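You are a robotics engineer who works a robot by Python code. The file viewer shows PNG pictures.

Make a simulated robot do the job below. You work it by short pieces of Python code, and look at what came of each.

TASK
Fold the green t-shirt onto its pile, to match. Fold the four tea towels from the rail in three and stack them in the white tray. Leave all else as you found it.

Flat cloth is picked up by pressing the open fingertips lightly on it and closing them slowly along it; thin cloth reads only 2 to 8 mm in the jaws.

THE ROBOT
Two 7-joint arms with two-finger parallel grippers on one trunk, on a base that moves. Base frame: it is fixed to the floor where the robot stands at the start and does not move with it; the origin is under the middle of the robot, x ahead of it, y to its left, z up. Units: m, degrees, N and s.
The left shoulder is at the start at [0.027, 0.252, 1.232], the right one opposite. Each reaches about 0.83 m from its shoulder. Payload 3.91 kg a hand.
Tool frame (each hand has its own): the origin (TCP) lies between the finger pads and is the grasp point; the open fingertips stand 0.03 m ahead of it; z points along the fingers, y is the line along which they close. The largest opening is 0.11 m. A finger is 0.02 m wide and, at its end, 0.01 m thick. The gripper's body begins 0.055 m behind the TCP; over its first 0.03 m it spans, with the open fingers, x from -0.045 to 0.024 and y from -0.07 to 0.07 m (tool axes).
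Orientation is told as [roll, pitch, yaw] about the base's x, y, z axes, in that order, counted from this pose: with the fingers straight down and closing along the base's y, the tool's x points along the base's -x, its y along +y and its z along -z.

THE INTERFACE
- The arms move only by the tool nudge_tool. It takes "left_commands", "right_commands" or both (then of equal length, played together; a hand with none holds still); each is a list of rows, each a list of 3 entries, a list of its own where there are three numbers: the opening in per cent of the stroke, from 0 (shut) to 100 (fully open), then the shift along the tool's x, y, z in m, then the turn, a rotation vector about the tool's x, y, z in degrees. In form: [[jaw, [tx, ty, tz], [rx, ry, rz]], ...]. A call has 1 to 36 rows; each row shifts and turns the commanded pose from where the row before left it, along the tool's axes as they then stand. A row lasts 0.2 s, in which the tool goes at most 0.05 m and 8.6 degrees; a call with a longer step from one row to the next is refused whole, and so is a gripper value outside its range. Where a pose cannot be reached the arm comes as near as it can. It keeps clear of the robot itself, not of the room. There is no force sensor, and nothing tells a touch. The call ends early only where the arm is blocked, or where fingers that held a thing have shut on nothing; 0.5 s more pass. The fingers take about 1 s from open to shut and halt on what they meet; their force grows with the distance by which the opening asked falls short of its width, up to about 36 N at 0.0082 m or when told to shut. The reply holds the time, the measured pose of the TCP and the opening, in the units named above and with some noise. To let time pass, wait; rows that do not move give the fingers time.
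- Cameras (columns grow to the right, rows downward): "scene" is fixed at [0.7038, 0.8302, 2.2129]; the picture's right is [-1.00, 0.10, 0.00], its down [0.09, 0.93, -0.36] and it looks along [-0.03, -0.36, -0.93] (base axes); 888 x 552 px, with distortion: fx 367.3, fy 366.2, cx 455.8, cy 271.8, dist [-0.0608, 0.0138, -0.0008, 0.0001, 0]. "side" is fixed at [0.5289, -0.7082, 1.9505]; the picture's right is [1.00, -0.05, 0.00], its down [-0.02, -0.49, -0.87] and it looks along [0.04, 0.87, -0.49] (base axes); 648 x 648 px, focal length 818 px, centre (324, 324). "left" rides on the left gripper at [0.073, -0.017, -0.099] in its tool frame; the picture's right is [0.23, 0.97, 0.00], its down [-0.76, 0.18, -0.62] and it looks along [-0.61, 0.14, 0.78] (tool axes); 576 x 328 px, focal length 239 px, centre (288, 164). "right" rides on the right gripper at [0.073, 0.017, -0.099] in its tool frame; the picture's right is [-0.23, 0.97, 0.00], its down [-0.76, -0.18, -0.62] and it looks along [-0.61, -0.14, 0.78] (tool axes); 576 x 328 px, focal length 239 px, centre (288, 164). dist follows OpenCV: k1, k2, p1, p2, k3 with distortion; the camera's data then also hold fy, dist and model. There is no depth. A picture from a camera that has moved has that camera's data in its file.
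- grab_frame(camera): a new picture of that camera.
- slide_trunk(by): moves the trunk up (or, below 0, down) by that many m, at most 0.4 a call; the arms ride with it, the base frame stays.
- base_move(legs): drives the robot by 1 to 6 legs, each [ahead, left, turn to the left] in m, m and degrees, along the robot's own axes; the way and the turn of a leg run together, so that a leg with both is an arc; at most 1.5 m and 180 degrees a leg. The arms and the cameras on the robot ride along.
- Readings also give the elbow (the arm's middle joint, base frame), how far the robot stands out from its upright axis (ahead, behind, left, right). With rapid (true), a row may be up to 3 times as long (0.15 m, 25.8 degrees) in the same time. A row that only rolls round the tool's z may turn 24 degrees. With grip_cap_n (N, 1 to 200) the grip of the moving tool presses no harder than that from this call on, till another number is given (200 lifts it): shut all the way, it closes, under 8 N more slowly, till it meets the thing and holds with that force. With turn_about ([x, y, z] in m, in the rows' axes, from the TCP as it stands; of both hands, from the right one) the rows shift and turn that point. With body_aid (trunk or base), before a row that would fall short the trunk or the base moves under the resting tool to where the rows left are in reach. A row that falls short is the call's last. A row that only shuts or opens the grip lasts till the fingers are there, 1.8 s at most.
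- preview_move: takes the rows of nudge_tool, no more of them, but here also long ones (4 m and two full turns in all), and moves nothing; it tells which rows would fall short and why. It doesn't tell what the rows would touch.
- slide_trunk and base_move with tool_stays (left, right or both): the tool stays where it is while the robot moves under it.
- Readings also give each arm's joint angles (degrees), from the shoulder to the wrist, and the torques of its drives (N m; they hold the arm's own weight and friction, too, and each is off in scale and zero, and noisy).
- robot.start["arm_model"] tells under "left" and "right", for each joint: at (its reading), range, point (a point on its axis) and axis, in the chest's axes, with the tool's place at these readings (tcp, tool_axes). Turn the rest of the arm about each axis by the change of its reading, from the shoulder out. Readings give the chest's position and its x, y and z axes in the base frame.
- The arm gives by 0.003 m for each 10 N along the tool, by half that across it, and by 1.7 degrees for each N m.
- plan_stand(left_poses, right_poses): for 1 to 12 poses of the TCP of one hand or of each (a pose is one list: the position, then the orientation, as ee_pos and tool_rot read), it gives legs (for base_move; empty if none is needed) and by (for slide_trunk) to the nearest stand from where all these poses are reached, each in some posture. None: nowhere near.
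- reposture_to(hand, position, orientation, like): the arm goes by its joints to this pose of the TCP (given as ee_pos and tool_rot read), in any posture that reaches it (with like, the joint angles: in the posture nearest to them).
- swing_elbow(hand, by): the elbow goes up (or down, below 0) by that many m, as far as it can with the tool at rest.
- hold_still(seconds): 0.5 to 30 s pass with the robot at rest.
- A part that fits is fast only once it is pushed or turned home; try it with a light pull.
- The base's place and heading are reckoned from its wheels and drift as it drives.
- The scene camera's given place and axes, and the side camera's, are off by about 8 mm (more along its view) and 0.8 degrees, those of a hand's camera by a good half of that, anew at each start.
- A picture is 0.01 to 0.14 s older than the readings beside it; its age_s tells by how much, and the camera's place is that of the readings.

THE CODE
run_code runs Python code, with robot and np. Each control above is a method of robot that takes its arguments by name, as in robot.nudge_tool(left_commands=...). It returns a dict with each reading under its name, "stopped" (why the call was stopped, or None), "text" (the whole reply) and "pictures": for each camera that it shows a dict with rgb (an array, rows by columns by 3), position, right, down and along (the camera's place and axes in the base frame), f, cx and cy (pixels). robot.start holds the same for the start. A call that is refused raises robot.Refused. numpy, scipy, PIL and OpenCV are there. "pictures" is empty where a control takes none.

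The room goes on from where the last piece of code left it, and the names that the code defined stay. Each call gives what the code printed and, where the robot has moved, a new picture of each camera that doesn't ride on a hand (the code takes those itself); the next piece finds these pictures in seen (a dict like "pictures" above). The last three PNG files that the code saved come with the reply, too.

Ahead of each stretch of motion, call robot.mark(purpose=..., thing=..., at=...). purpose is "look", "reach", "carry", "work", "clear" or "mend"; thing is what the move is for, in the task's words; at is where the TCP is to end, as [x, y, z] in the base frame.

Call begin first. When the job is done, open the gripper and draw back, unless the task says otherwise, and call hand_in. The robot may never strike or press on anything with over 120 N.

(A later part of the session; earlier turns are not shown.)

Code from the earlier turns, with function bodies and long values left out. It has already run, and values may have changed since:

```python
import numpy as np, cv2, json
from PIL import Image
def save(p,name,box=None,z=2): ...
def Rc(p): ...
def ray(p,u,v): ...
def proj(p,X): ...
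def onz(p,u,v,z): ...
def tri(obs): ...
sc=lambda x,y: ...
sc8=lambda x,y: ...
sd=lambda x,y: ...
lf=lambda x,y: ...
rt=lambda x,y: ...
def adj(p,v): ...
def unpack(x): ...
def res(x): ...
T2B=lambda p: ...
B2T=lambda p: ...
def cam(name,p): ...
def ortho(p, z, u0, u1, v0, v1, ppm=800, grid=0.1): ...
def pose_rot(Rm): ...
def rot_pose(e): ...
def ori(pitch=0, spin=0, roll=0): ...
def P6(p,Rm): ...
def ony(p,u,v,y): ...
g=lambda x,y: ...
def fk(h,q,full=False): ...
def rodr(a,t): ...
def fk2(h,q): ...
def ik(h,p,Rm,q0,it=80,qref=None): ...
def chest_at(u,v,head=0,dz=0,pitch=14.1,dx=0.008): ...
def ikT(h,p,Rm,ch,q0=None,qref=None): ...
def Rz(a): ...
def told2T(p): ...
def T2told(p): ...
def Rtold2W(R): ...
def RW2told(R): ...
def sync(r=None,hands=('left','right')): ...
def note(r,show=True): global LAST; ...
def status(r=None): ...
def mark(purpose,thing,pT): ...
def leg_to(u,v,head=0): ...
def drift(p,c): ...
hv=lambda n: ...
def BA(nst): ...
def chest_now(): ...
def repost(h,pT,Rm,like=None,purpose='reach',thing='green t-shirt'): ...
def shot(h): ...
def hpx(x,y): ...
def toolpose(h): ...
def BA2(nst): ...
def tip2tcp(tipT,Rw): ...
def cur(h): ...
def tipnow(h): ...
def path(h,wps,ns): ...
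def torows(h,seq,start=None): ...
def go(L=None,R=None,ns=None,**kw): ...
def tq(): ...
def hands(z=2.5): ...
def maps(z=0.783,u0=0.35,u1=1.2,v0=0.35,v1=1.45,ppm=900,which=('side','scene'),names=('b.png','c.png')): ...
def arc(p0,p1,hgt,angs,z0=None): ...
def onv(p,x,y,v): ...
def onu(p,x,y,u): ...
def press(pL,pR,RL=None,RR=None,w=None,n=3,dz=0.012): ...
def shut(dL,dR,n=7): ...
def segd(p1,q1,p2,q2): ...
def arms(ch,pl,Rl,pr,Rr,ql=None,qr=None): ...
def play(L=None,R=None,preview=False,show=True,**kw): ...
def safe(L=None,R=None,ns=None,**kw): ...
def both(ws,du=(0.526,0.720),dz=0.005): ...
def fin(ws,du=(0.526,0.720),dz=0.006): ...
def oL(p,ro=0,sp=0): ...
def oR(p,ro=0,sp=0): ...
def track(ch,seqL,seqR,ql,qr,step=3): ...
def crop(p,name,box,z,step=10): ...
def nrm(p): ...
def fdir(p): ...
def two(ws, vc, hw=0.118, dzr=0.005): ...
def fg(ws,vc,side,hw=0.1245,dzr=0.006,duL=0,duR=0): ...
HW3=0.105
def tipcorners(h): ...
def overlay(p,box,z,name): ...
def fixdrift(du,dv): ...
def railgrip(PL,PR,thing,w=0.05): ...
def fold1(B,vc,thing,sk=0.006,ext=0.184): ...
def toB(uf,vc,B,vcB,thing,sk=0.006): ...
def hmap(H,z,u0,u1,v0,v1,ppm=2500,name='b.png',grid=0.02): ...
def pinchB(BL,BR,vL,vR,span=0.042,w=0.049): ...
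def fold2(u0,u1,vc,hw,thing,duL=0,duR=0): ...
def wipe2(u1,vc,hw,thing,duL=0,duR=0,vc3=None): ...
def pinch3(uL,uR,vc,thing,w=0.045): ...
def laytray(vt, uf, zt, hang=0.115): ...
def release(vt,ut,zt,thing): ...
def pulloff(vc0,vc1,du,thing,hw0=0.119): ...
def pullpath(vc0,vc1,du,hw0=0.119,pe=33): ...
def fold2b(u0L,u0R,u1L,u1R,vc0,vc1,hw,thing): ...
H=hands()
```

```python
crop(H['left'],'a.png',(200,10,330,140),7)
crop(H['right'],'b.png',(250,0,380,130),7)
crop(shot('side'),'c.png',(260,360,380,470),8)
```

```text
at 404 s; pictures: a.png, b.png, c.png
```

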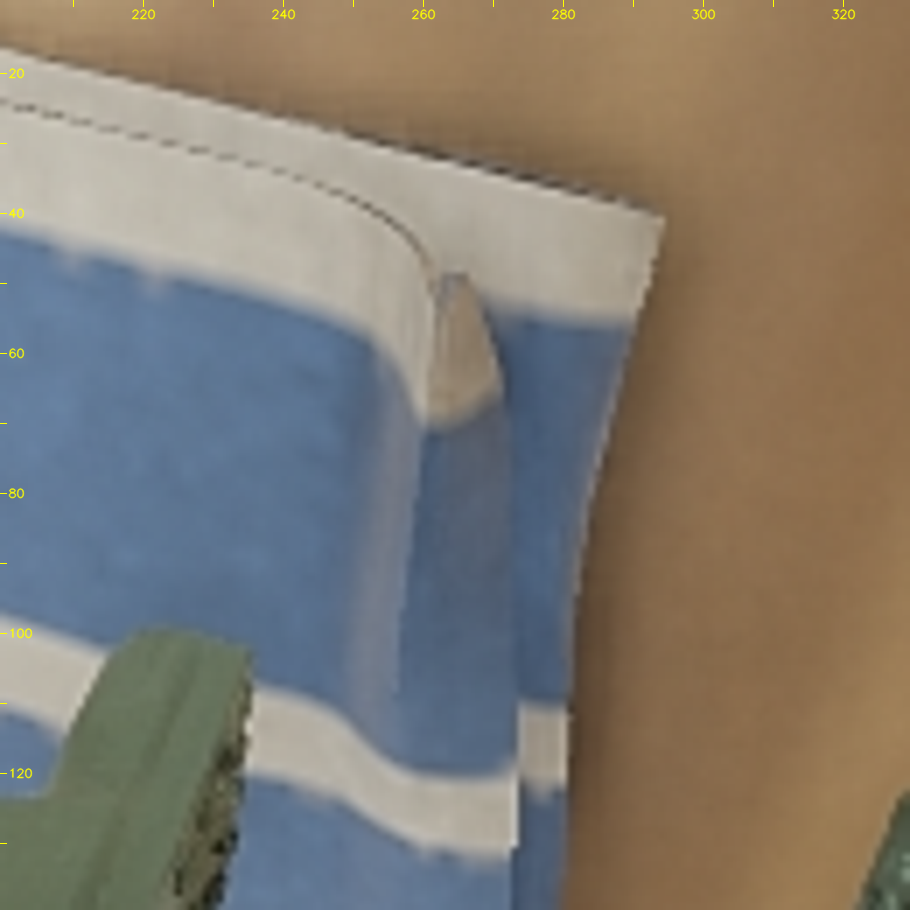

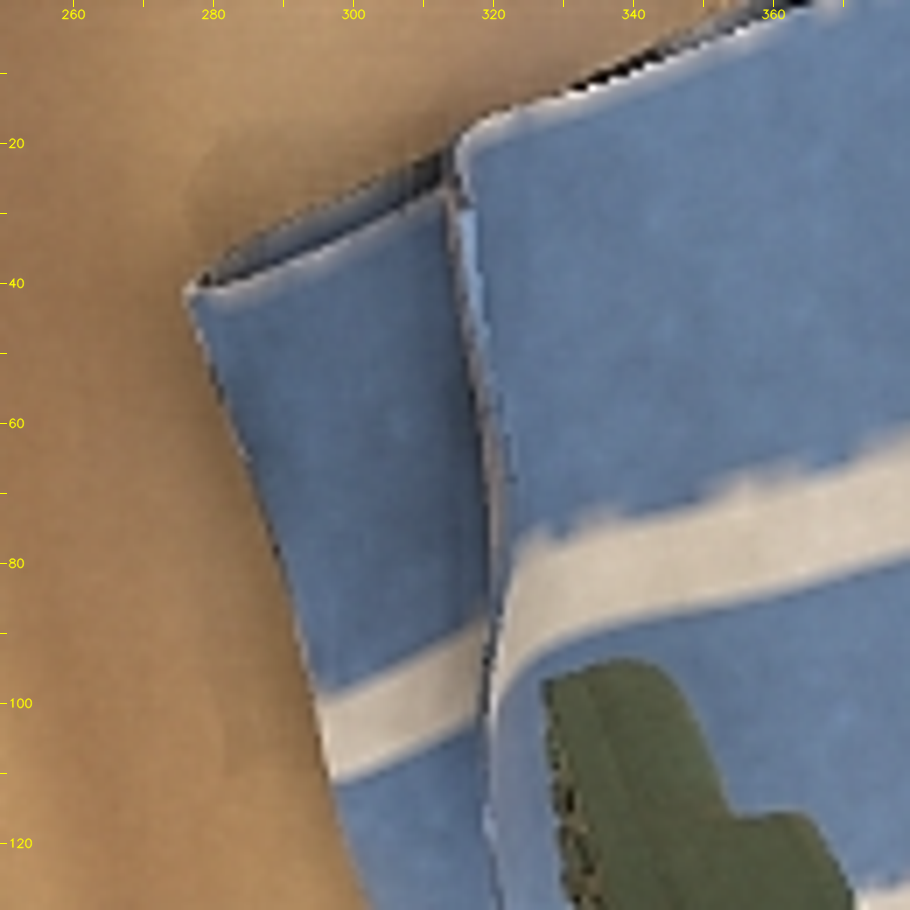

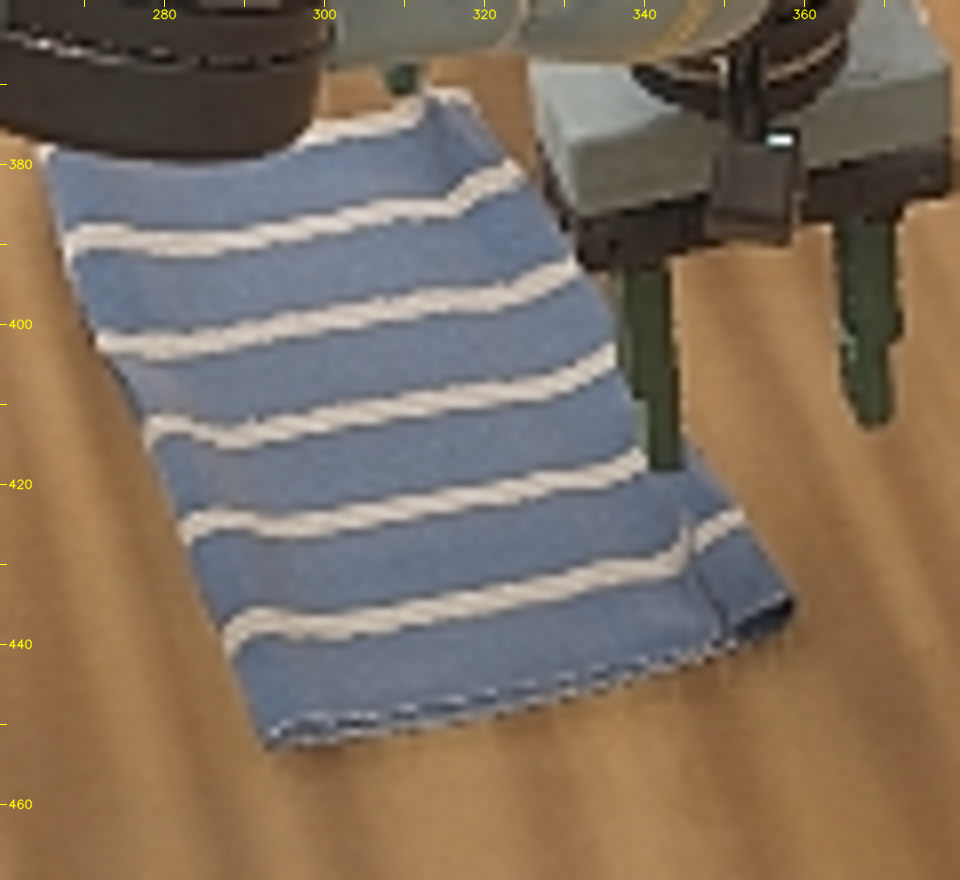

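```python
pinch3(0.752,0.760,0.813,'blue tea towel')
H=hands()
```

```text
rows 4 max step 0.0142 3.0 every row is in reach
press {'left': 2.7, 'right': 1.8}
rows 9 max step 0.0038 0.4 every row is in reach
l T [0.7545 0.9186 0.8087] err [-0.2  0.6  0.4] w 0.0086 q [90, 14, -104, 60, 90, -71, -42] elb [0.57 1.11 1.12]
r T [0.7633 0.7088 0.8149] err [0.5 0.8 0.3] w 0.0038 q [90, 12, -105, 58, 92, -72, -43] elb [0.58 0.52 1.13]
base T [0.224 0.812] head 0.1 chest [0.24  0.811 1.228] pitch 16.0 t 407.1
at 407 s; pictures: scene, side, b.png, a.png
```

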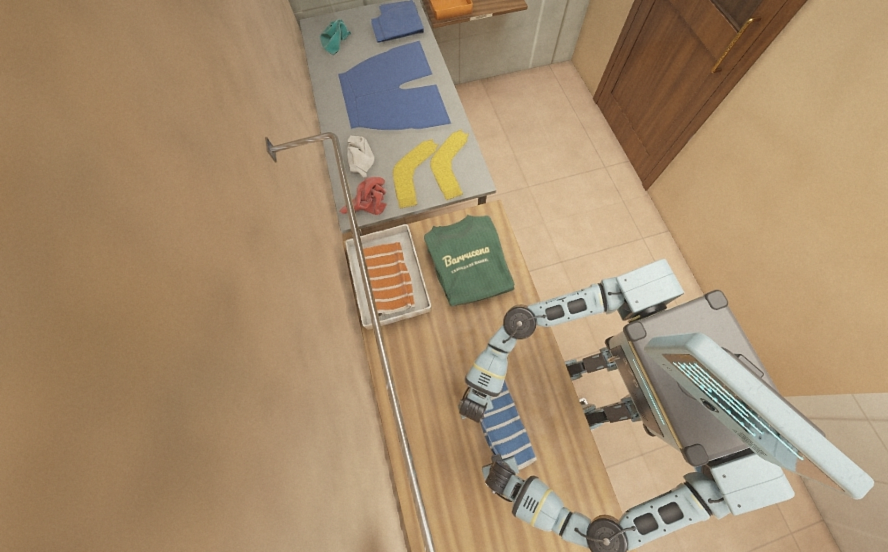

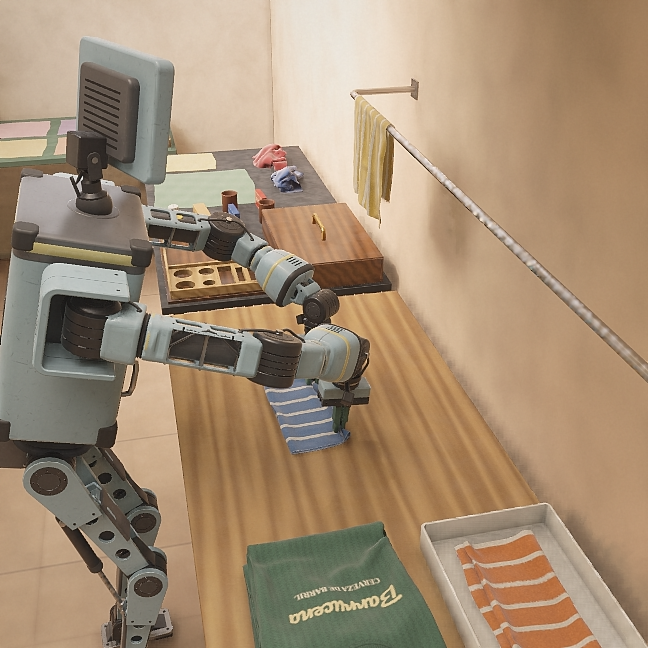

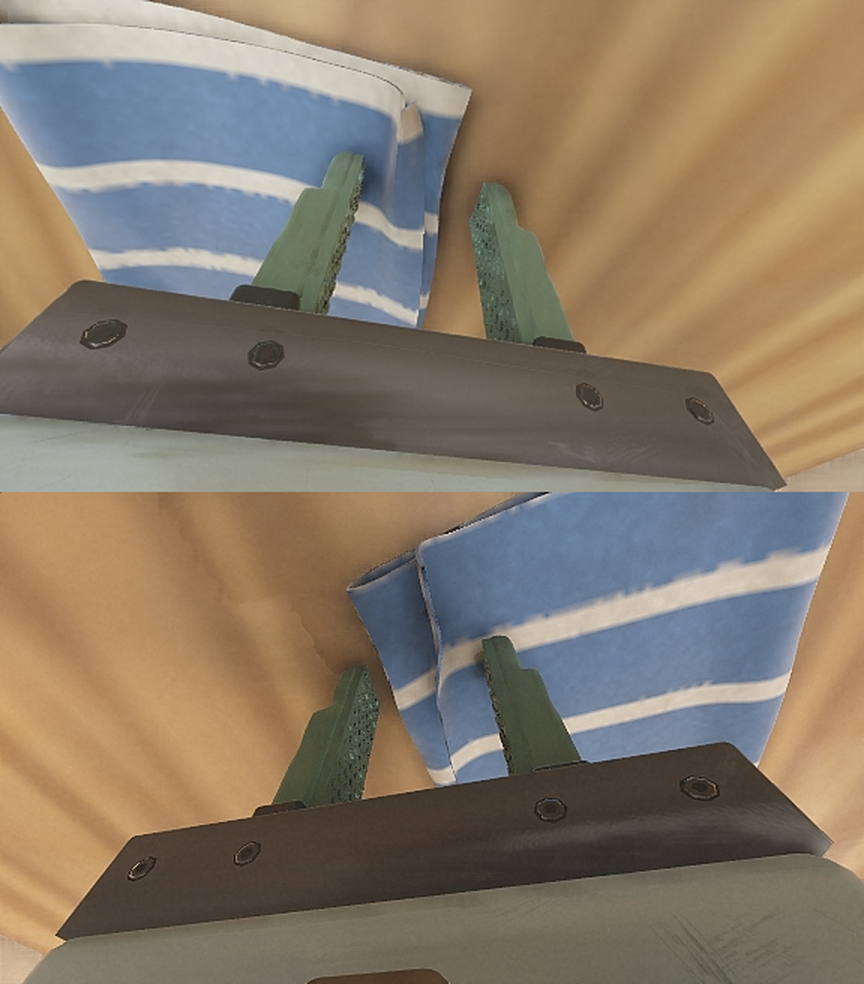

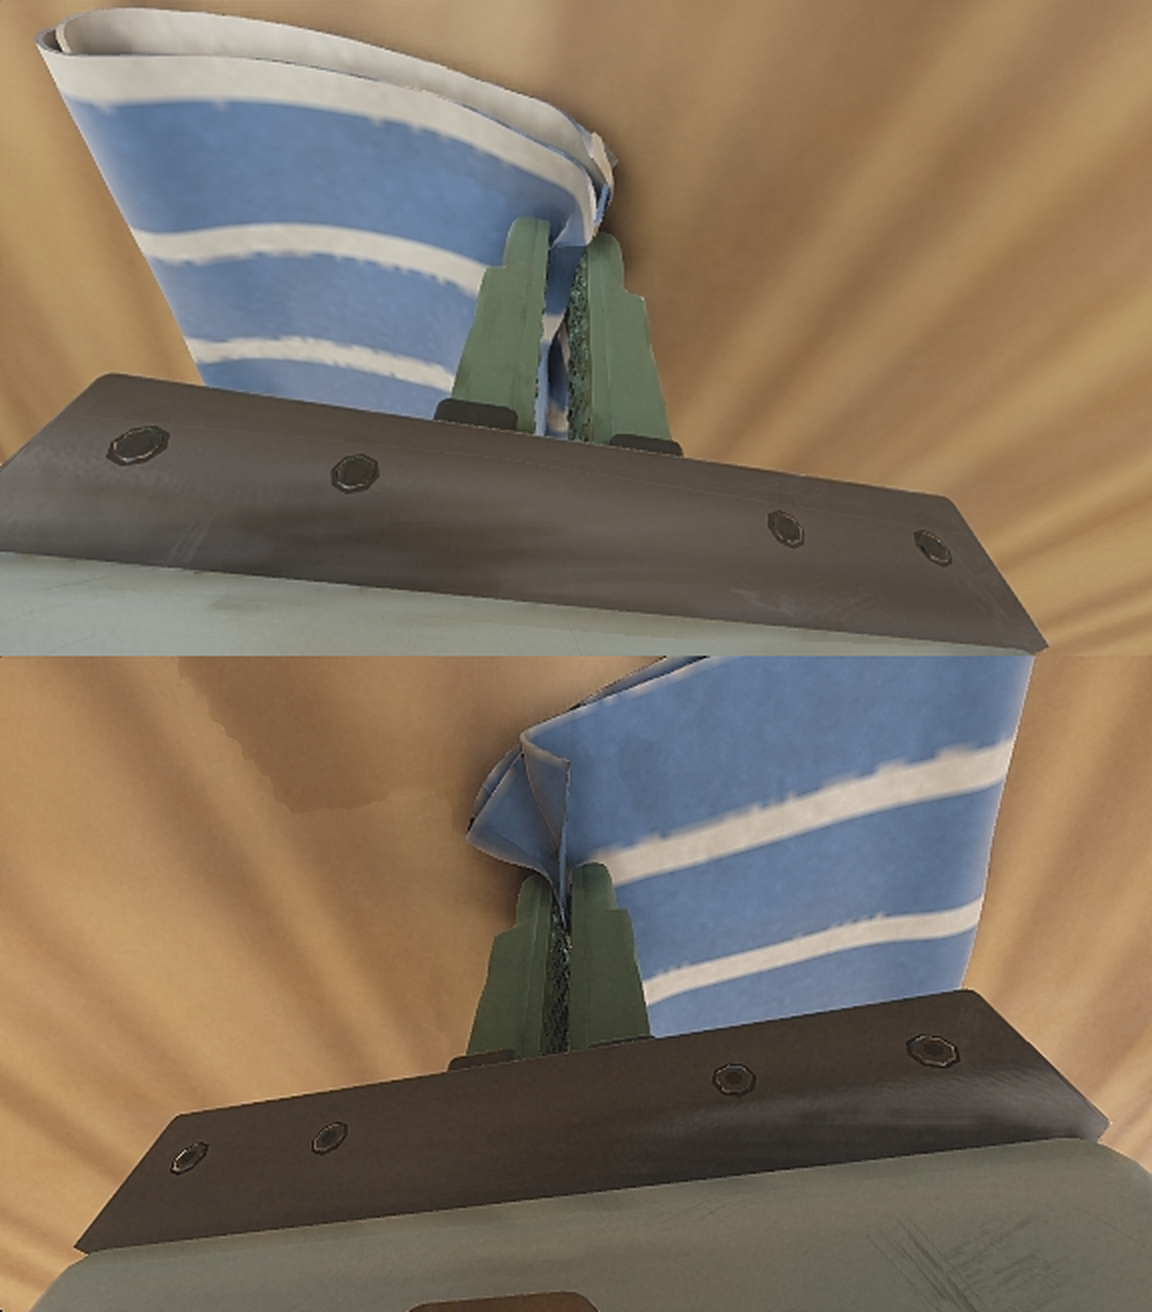

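```python
mark('carry','blue tea towel',[0.90,0.234,0.85])
L,R=fg([(0.748,0.85,0,None),(0.80,0.99,18,None)],0.812,-1,hw=HW3,dzr=0.0063,duR=0.002)
L[0][0][0]-=0.003; R[0][0][0]+=0.003
safe(L,R,[4,5])
H=hands()
crop(shot('side'),'c.png',(260,270,420,470),5)
```

```text
rows 9 max step 0.0356 3.6 every row is in reach
l T [0.7909 0.9169 1.0188] err [ 0.2 -0.1  0.3] w 0.0084 q [112, 25, -102, 90, 79, -73, -22] elb [0.57 1.18 1.25]
r T [0.7932 0.7078 1.0255] err [0.3 0.9 0.7] w 0.0038 q [113, 24, -103, 89, 80, -73, -22] elb [0.57 0.45 1.26]
base T [0.224 0.812] head 0.1 chest [0.24  0.811 1.228] pitch 15.9 t 409.4
at 411 s; pictures: scene, side, a.png, c.png
```

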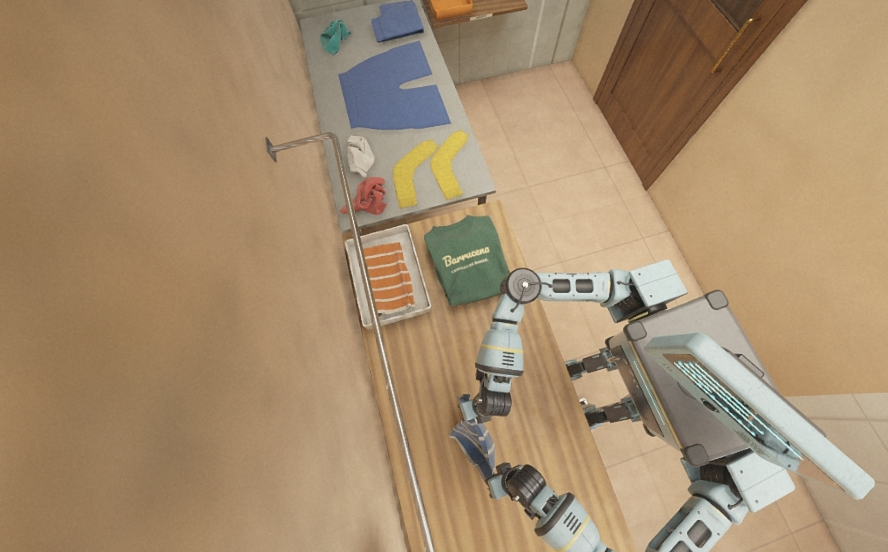

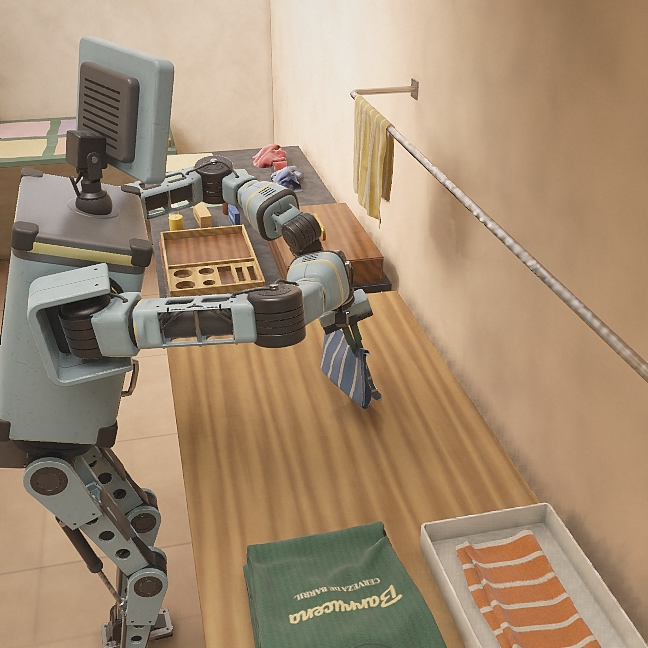

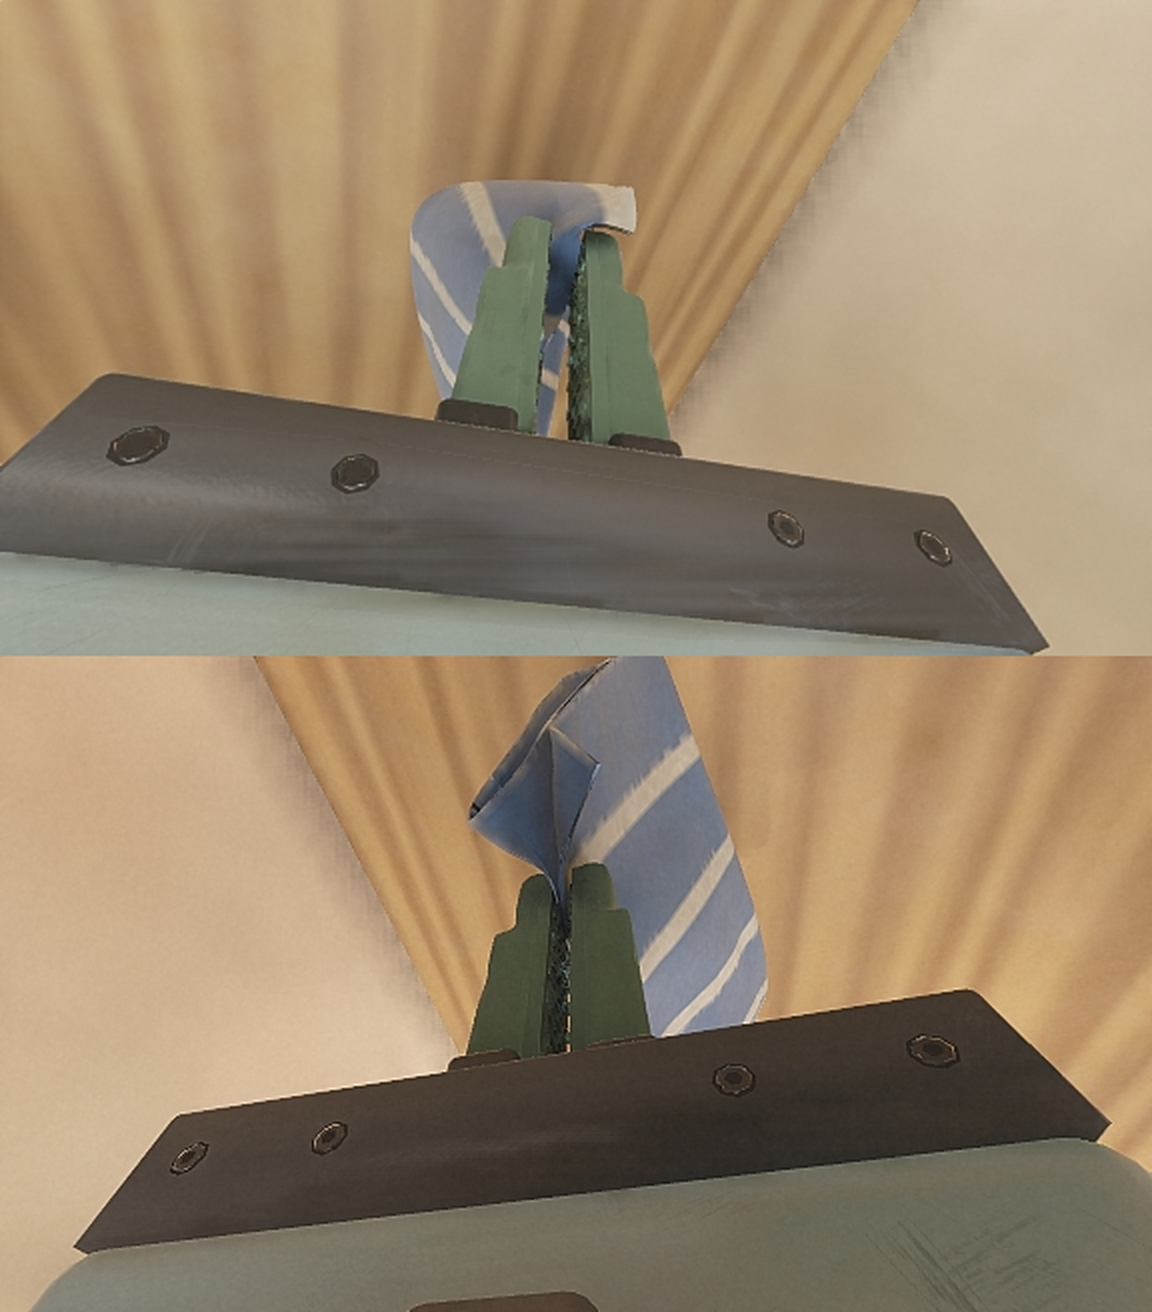

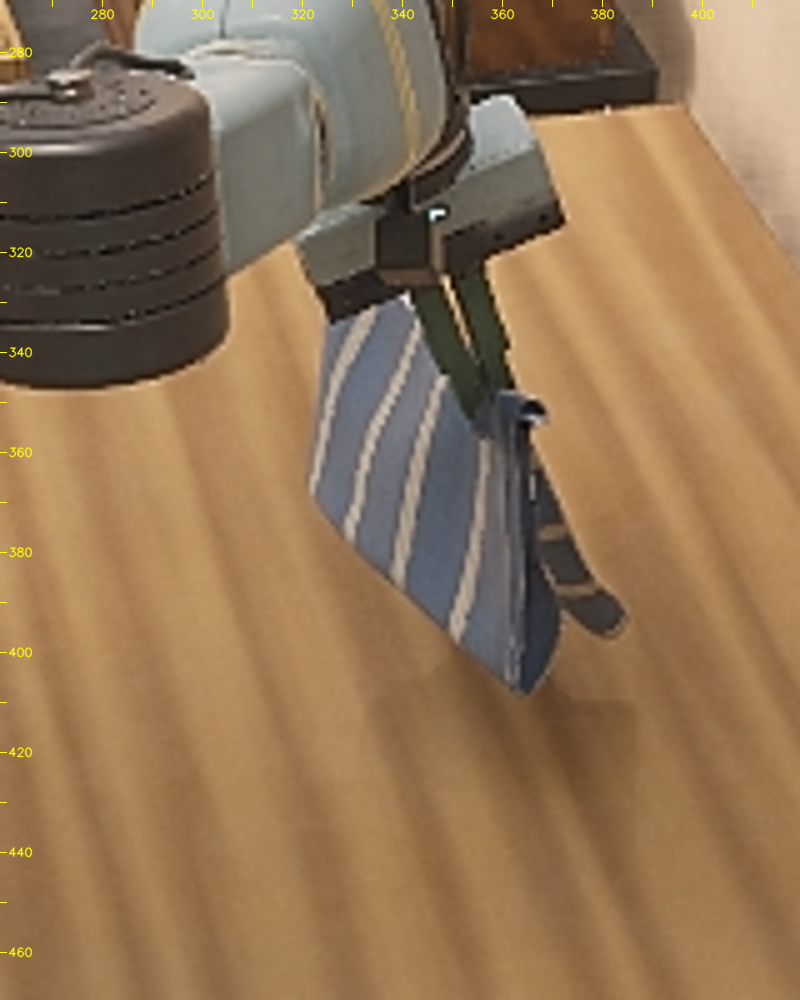

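```python
S={c:shot(c) for c in('side','scene')}
crop(S['scene'],'a.png',(430,390,530,510),8)
crop(S['side'],'b.png',(305,315,400,420),9)
H={h:shot(h) for h in('left','right')}
crop(H['left'],'c.png',(180,60,360,230),5)
```

```text
at 412 s; pictures: a.png, b.png, c.png
```

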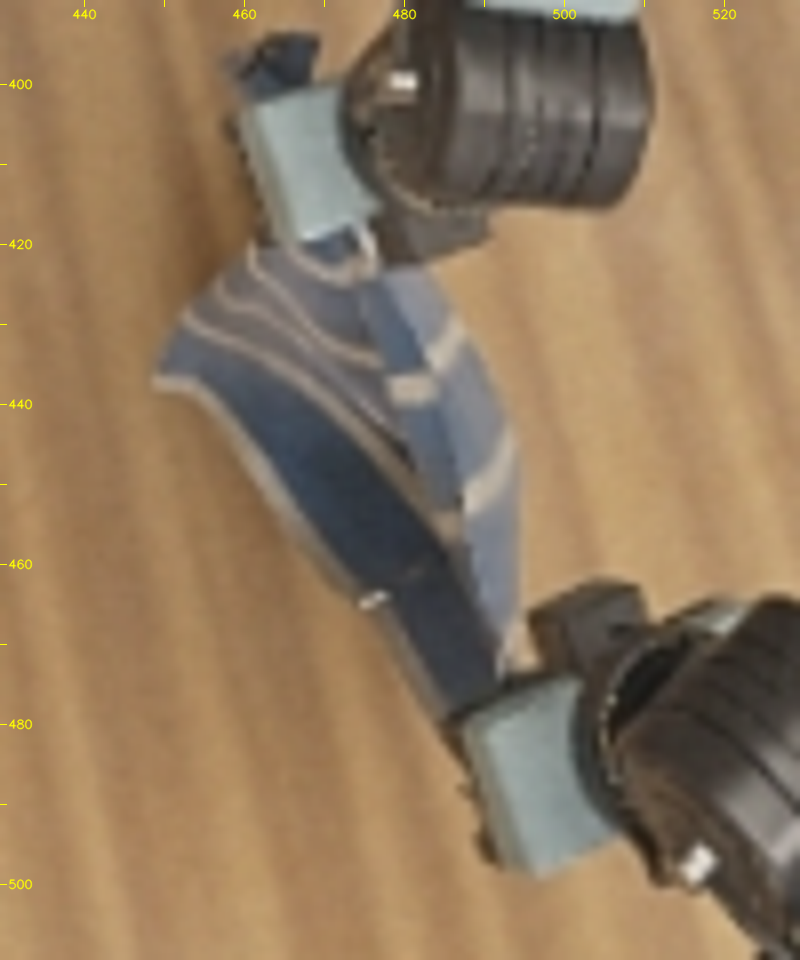

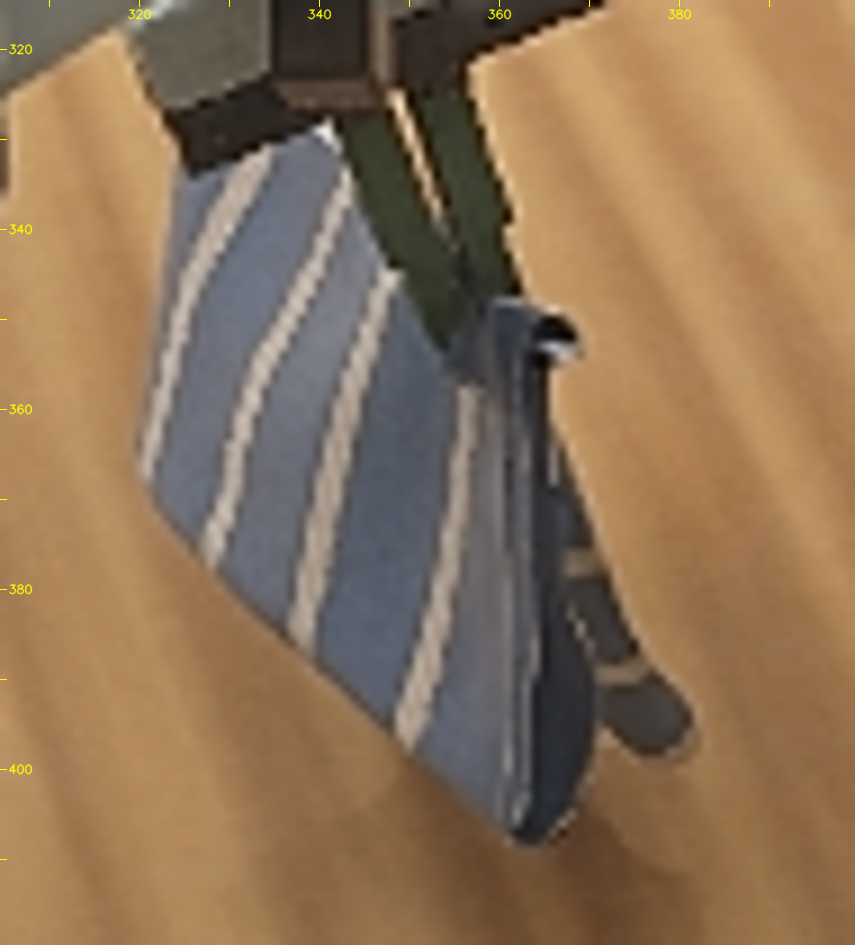

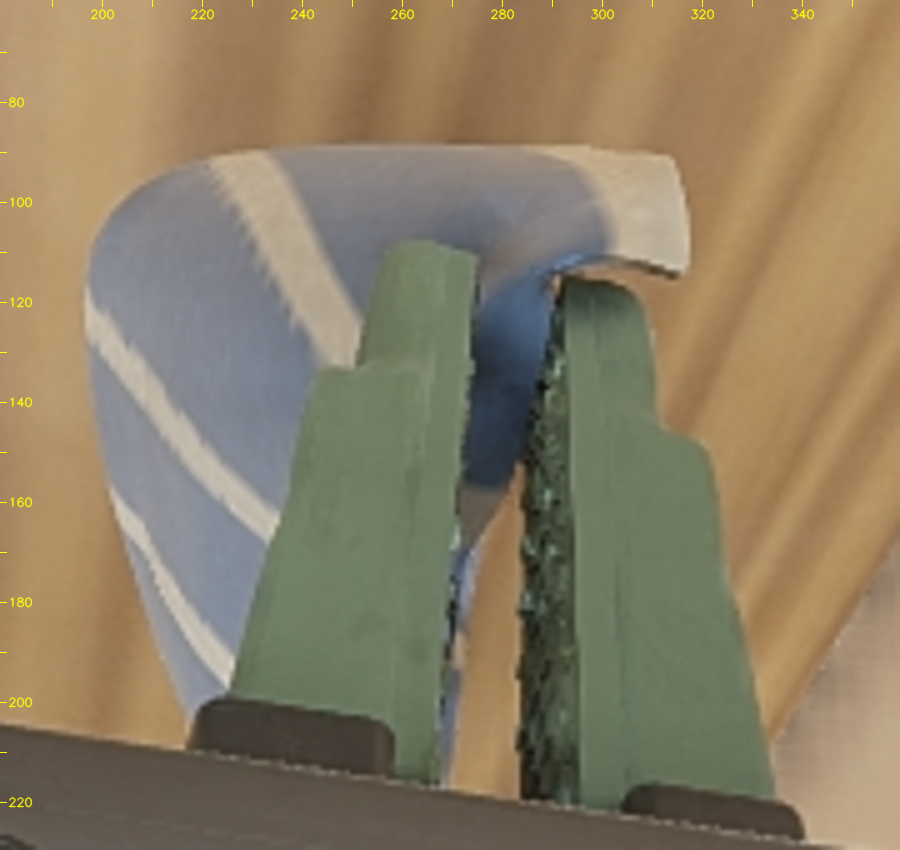

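```python
S={c:shot(c) for c in('side','scene')}
crop(S['scene'],'a.png',(430,390,530,510),8)
crop(S['side'],'b.png',(305,315,400,420),9)
H={h:shot(h) for h in('left','right')}
save(H['right']['rgb'],'c.png',None,2)
```

```text
at 412 s; pictures: a.png, b.png, c.png
```

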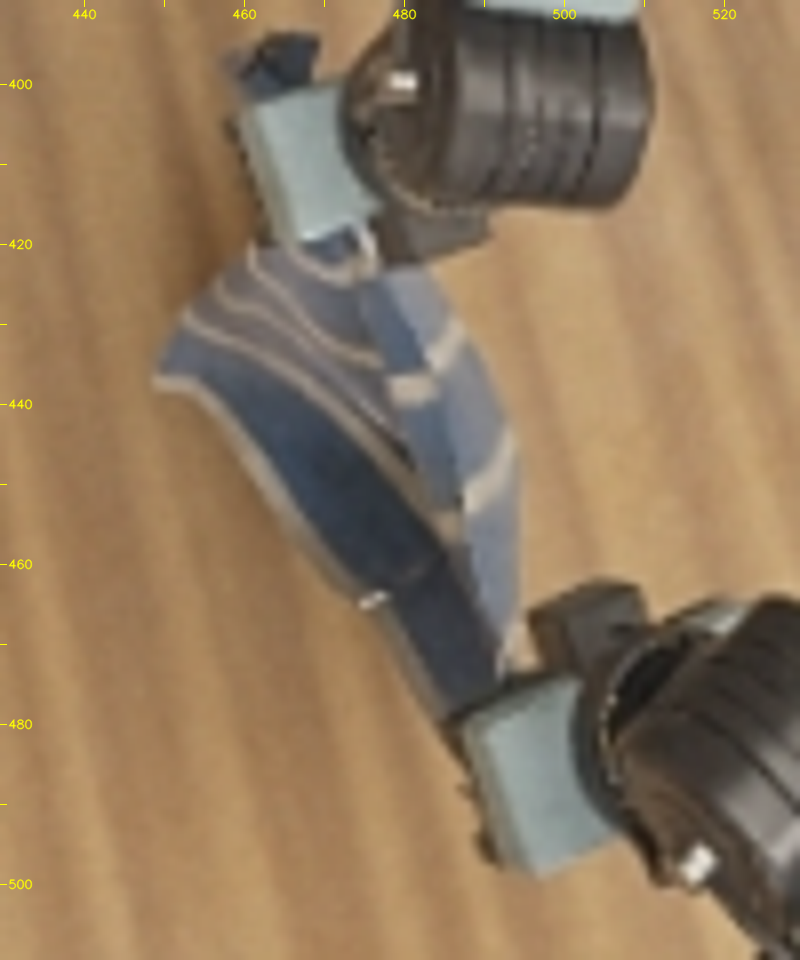

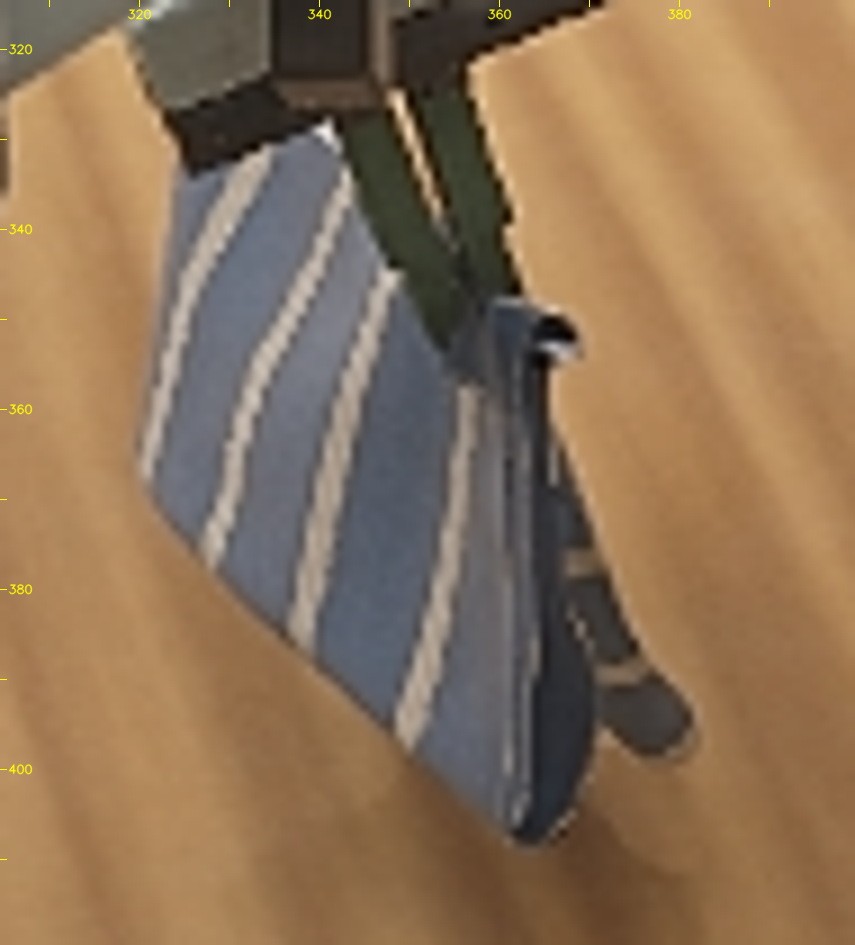

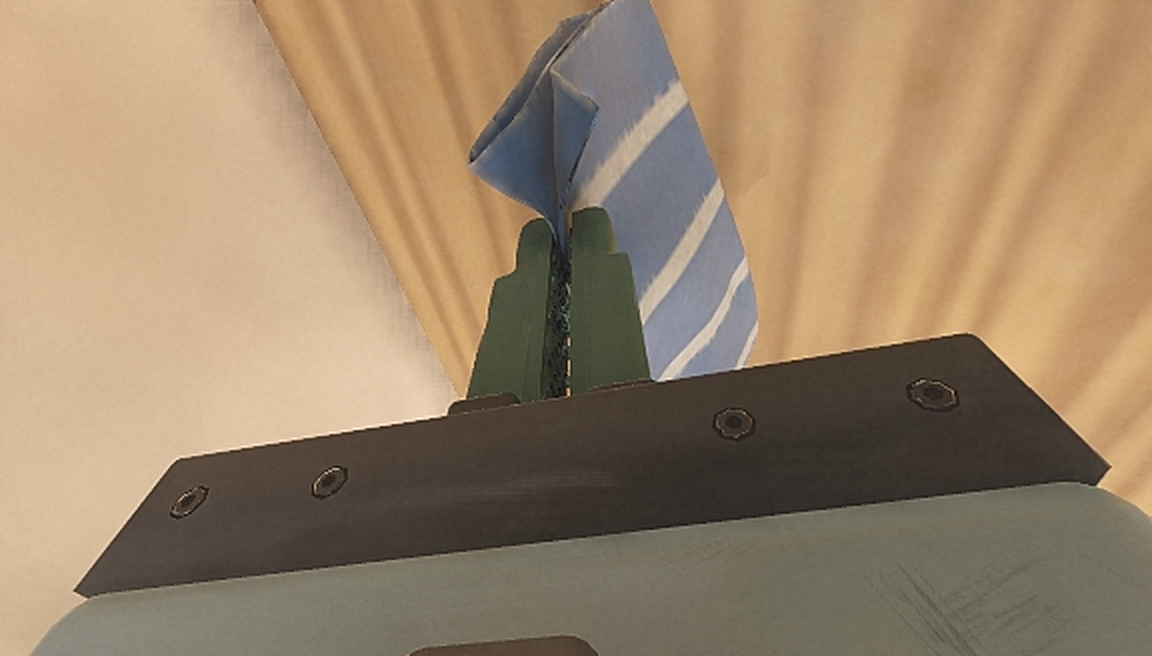

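```python
print(tri([(S['scene'],448.5,437),(S['side'],381,395)]))
print('fold2 right corner', tri([(S['side'],363,408),(S['scene'],466,397)]))
for z in (0.85,0.865,0.88): print(z,'fold2 left', np.round(onz(S['scene'],476,464.5,z),3), 'bulge',np.round(onz(S['scene'],494,446,z),3), np.round(onz(S['side'],320,368,z),3), 'rc',np.round(onz(S['side'],363,408,z),3))
```

```text
(array([0.73609446, 0.93085603, 0.81181175]), [array([0.5, 0. ]), array([0.8, 0. ])])
fold2 right corner (array([0.67107267, 0.80310897, 0.86714085]), [array([-3.3, -0.2]), array([-2.2, -0. ])])
0.85 fold2 left [0.654 1.023 0.85 ] bulge [0.587 0.972 0.85 ] [0.589 0.999 0.85 ] rc [0.681 0.826 0.85 ]
0.865 fold2 left [0.654 1.021 0.865] bulge [0.588 0.971 0.865] [0.588 0.976 0.865] rc [0.679 0.805 0.865]
0.88 fold2 left [0.655 1.019 0.88 ] bulge [0.589 0.969 0.88 ] [0.587 0.952 0.88 ] rc [0.677 0.784 0.88 ]
at 412 s; pictures: none, as the robot has not moved
```

```python
for n,p in [('corner',[0.736,0.931,0.812]),('f2 right',[0.675,0.803,0.867]),('f2 left',[0.654,1.021,0.865]),('bulge',[0.588,0.972,0.867])]:
    print(n,np.round(B2T(p),3))
```

```text
corner [0.895 0.78  0.812]
f2 right [0.811 0.665 0.867]
f2 left [0.831 0.883 0.865]
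bulge [0.757 0.847 0.867]
at 412 s; pictures: none, as the robot has not moved
```

```python
def tw(ws,hw=0.104):
    L=[([u,vc+hw,zl],oL(p),None) for u,vc,zl,zr,p in ws]; R=[([u+0.002,vc-hw,zr+0.0063],oR(p),None) for u,vc,zl,zr,p in ws]
    return L,R
L,R=tw([(0.70,0.815,0.965,0.975,10),(0.665,0.745,0.917,0.936,4),(0.638,0.66,0.897,0.92,0),(0.69,0.625,0.862,0.885,-3),(0.738,0.59,0.822,0.84,-6),(0.765,0.565,0.795,0.80,-7)])
r=go(L,R,[4,4,4,3,3,3],preview=True); print(r['text'][:600])
```

```text
rows 21 max step 0.0311 2.0 left hand would fall short: row 18, 19, 20, 21 (row 18: the arm would meet the robot's body; short by 0.021 m and 1.0 degrees; no clear posture reaches the last pose from here; it does with the base 0.0 m ahead and -0.1 to the left and the trunk moved by -0.3; with body_aid the robot looks for a place from which the rows are in reach)
left hand would fall short: row 18, 19, 20, 21 (row 18: the arm would meet the robot's body; short by 0.021 m and 1.0 degrees; no clear posture reaches the last pose from here; it does with the base 0.0 m ahead and -0.1 to the left and the trunk moved by -0.3; with body_aid the robot looks for a place from which the rows are in reach)
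at 412 s; pictures: scene, side
```

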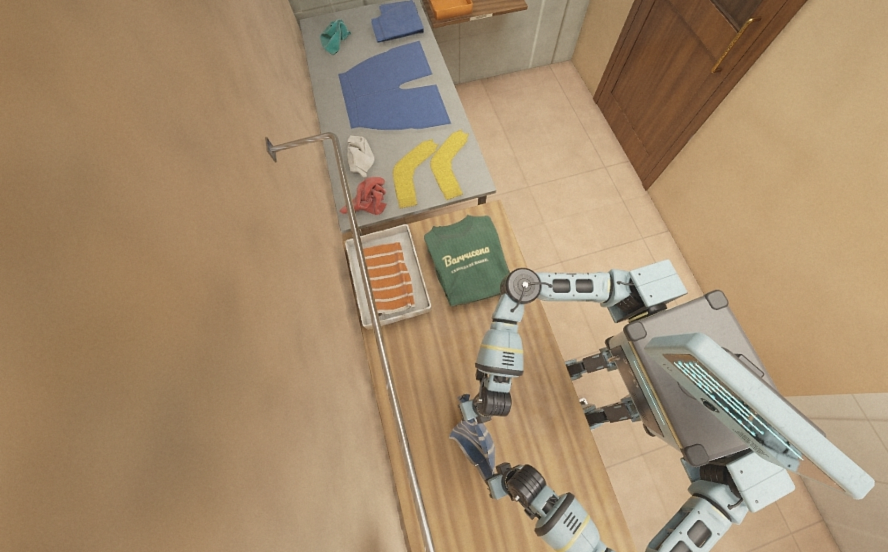

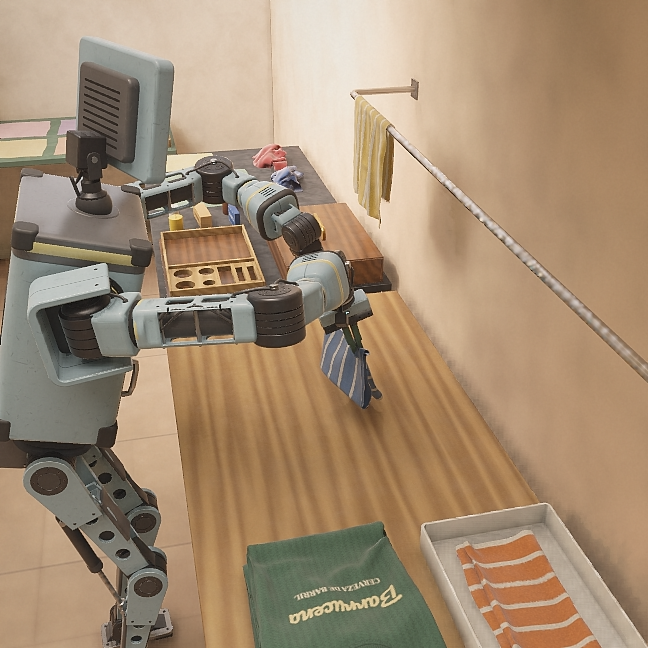

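```python
WS=[(0.70,0.915,0.968,0.978,10),(0.662,0.86,0.92,0.938,4),(0.635,0.78,0.899,0.92,0),(0.685,0.745,0.862,0.885,-3),(0.733,0.712,0.822,0.84,-5),(0.76,0.69,0.795,0.80,-5)]
L,R=tw(WS)
r=go(L,R,[5,4,4,3,3,3],preview=True)
if 'every row' in r['text']:
    mark('mend','blue tea towel',[0.635,0.884,0.93])
    go(L[:3],R[:3],[5,4,4])
    S={c:shot(c) for c in('side','scene')}
    Image.fromarray(ortho(S['scene'],0.785,0.45,1.0,0.55,1.1,1500)).save('a.png')
    crop(S['side'],'b.png',(250,340,400,480),6)
    H={h:shot(h) for h in('left','right')}; save(np.vstack([H['left']['rgb'],H['right']['rgb']]),'c.png',None,1.7)
```

```text
rows 22 max step 0.0437 1.6 every row is in reach
l T [0.6347 0.8853 0.9287] err [-0.5  1.2 -0.3] w 0.0086 q [104, 25, -106, 108, 83, -75, -6] elb [0.57 1.18 1.2 ]
r T [0.6374 0.6777 0.9567] err [0.1 1.8 0.4] w 0.0038 q [109, 35, -106, 114, 86, -75, -11] elb [0.55 0.39 1.23]
base T [0.224 0.812] head 0.1 chest [0.241 0.812 1.227] pitch 16.1 t 414.9
at 416 s; pictures: scene, side, a.png, b.png, c.png
```

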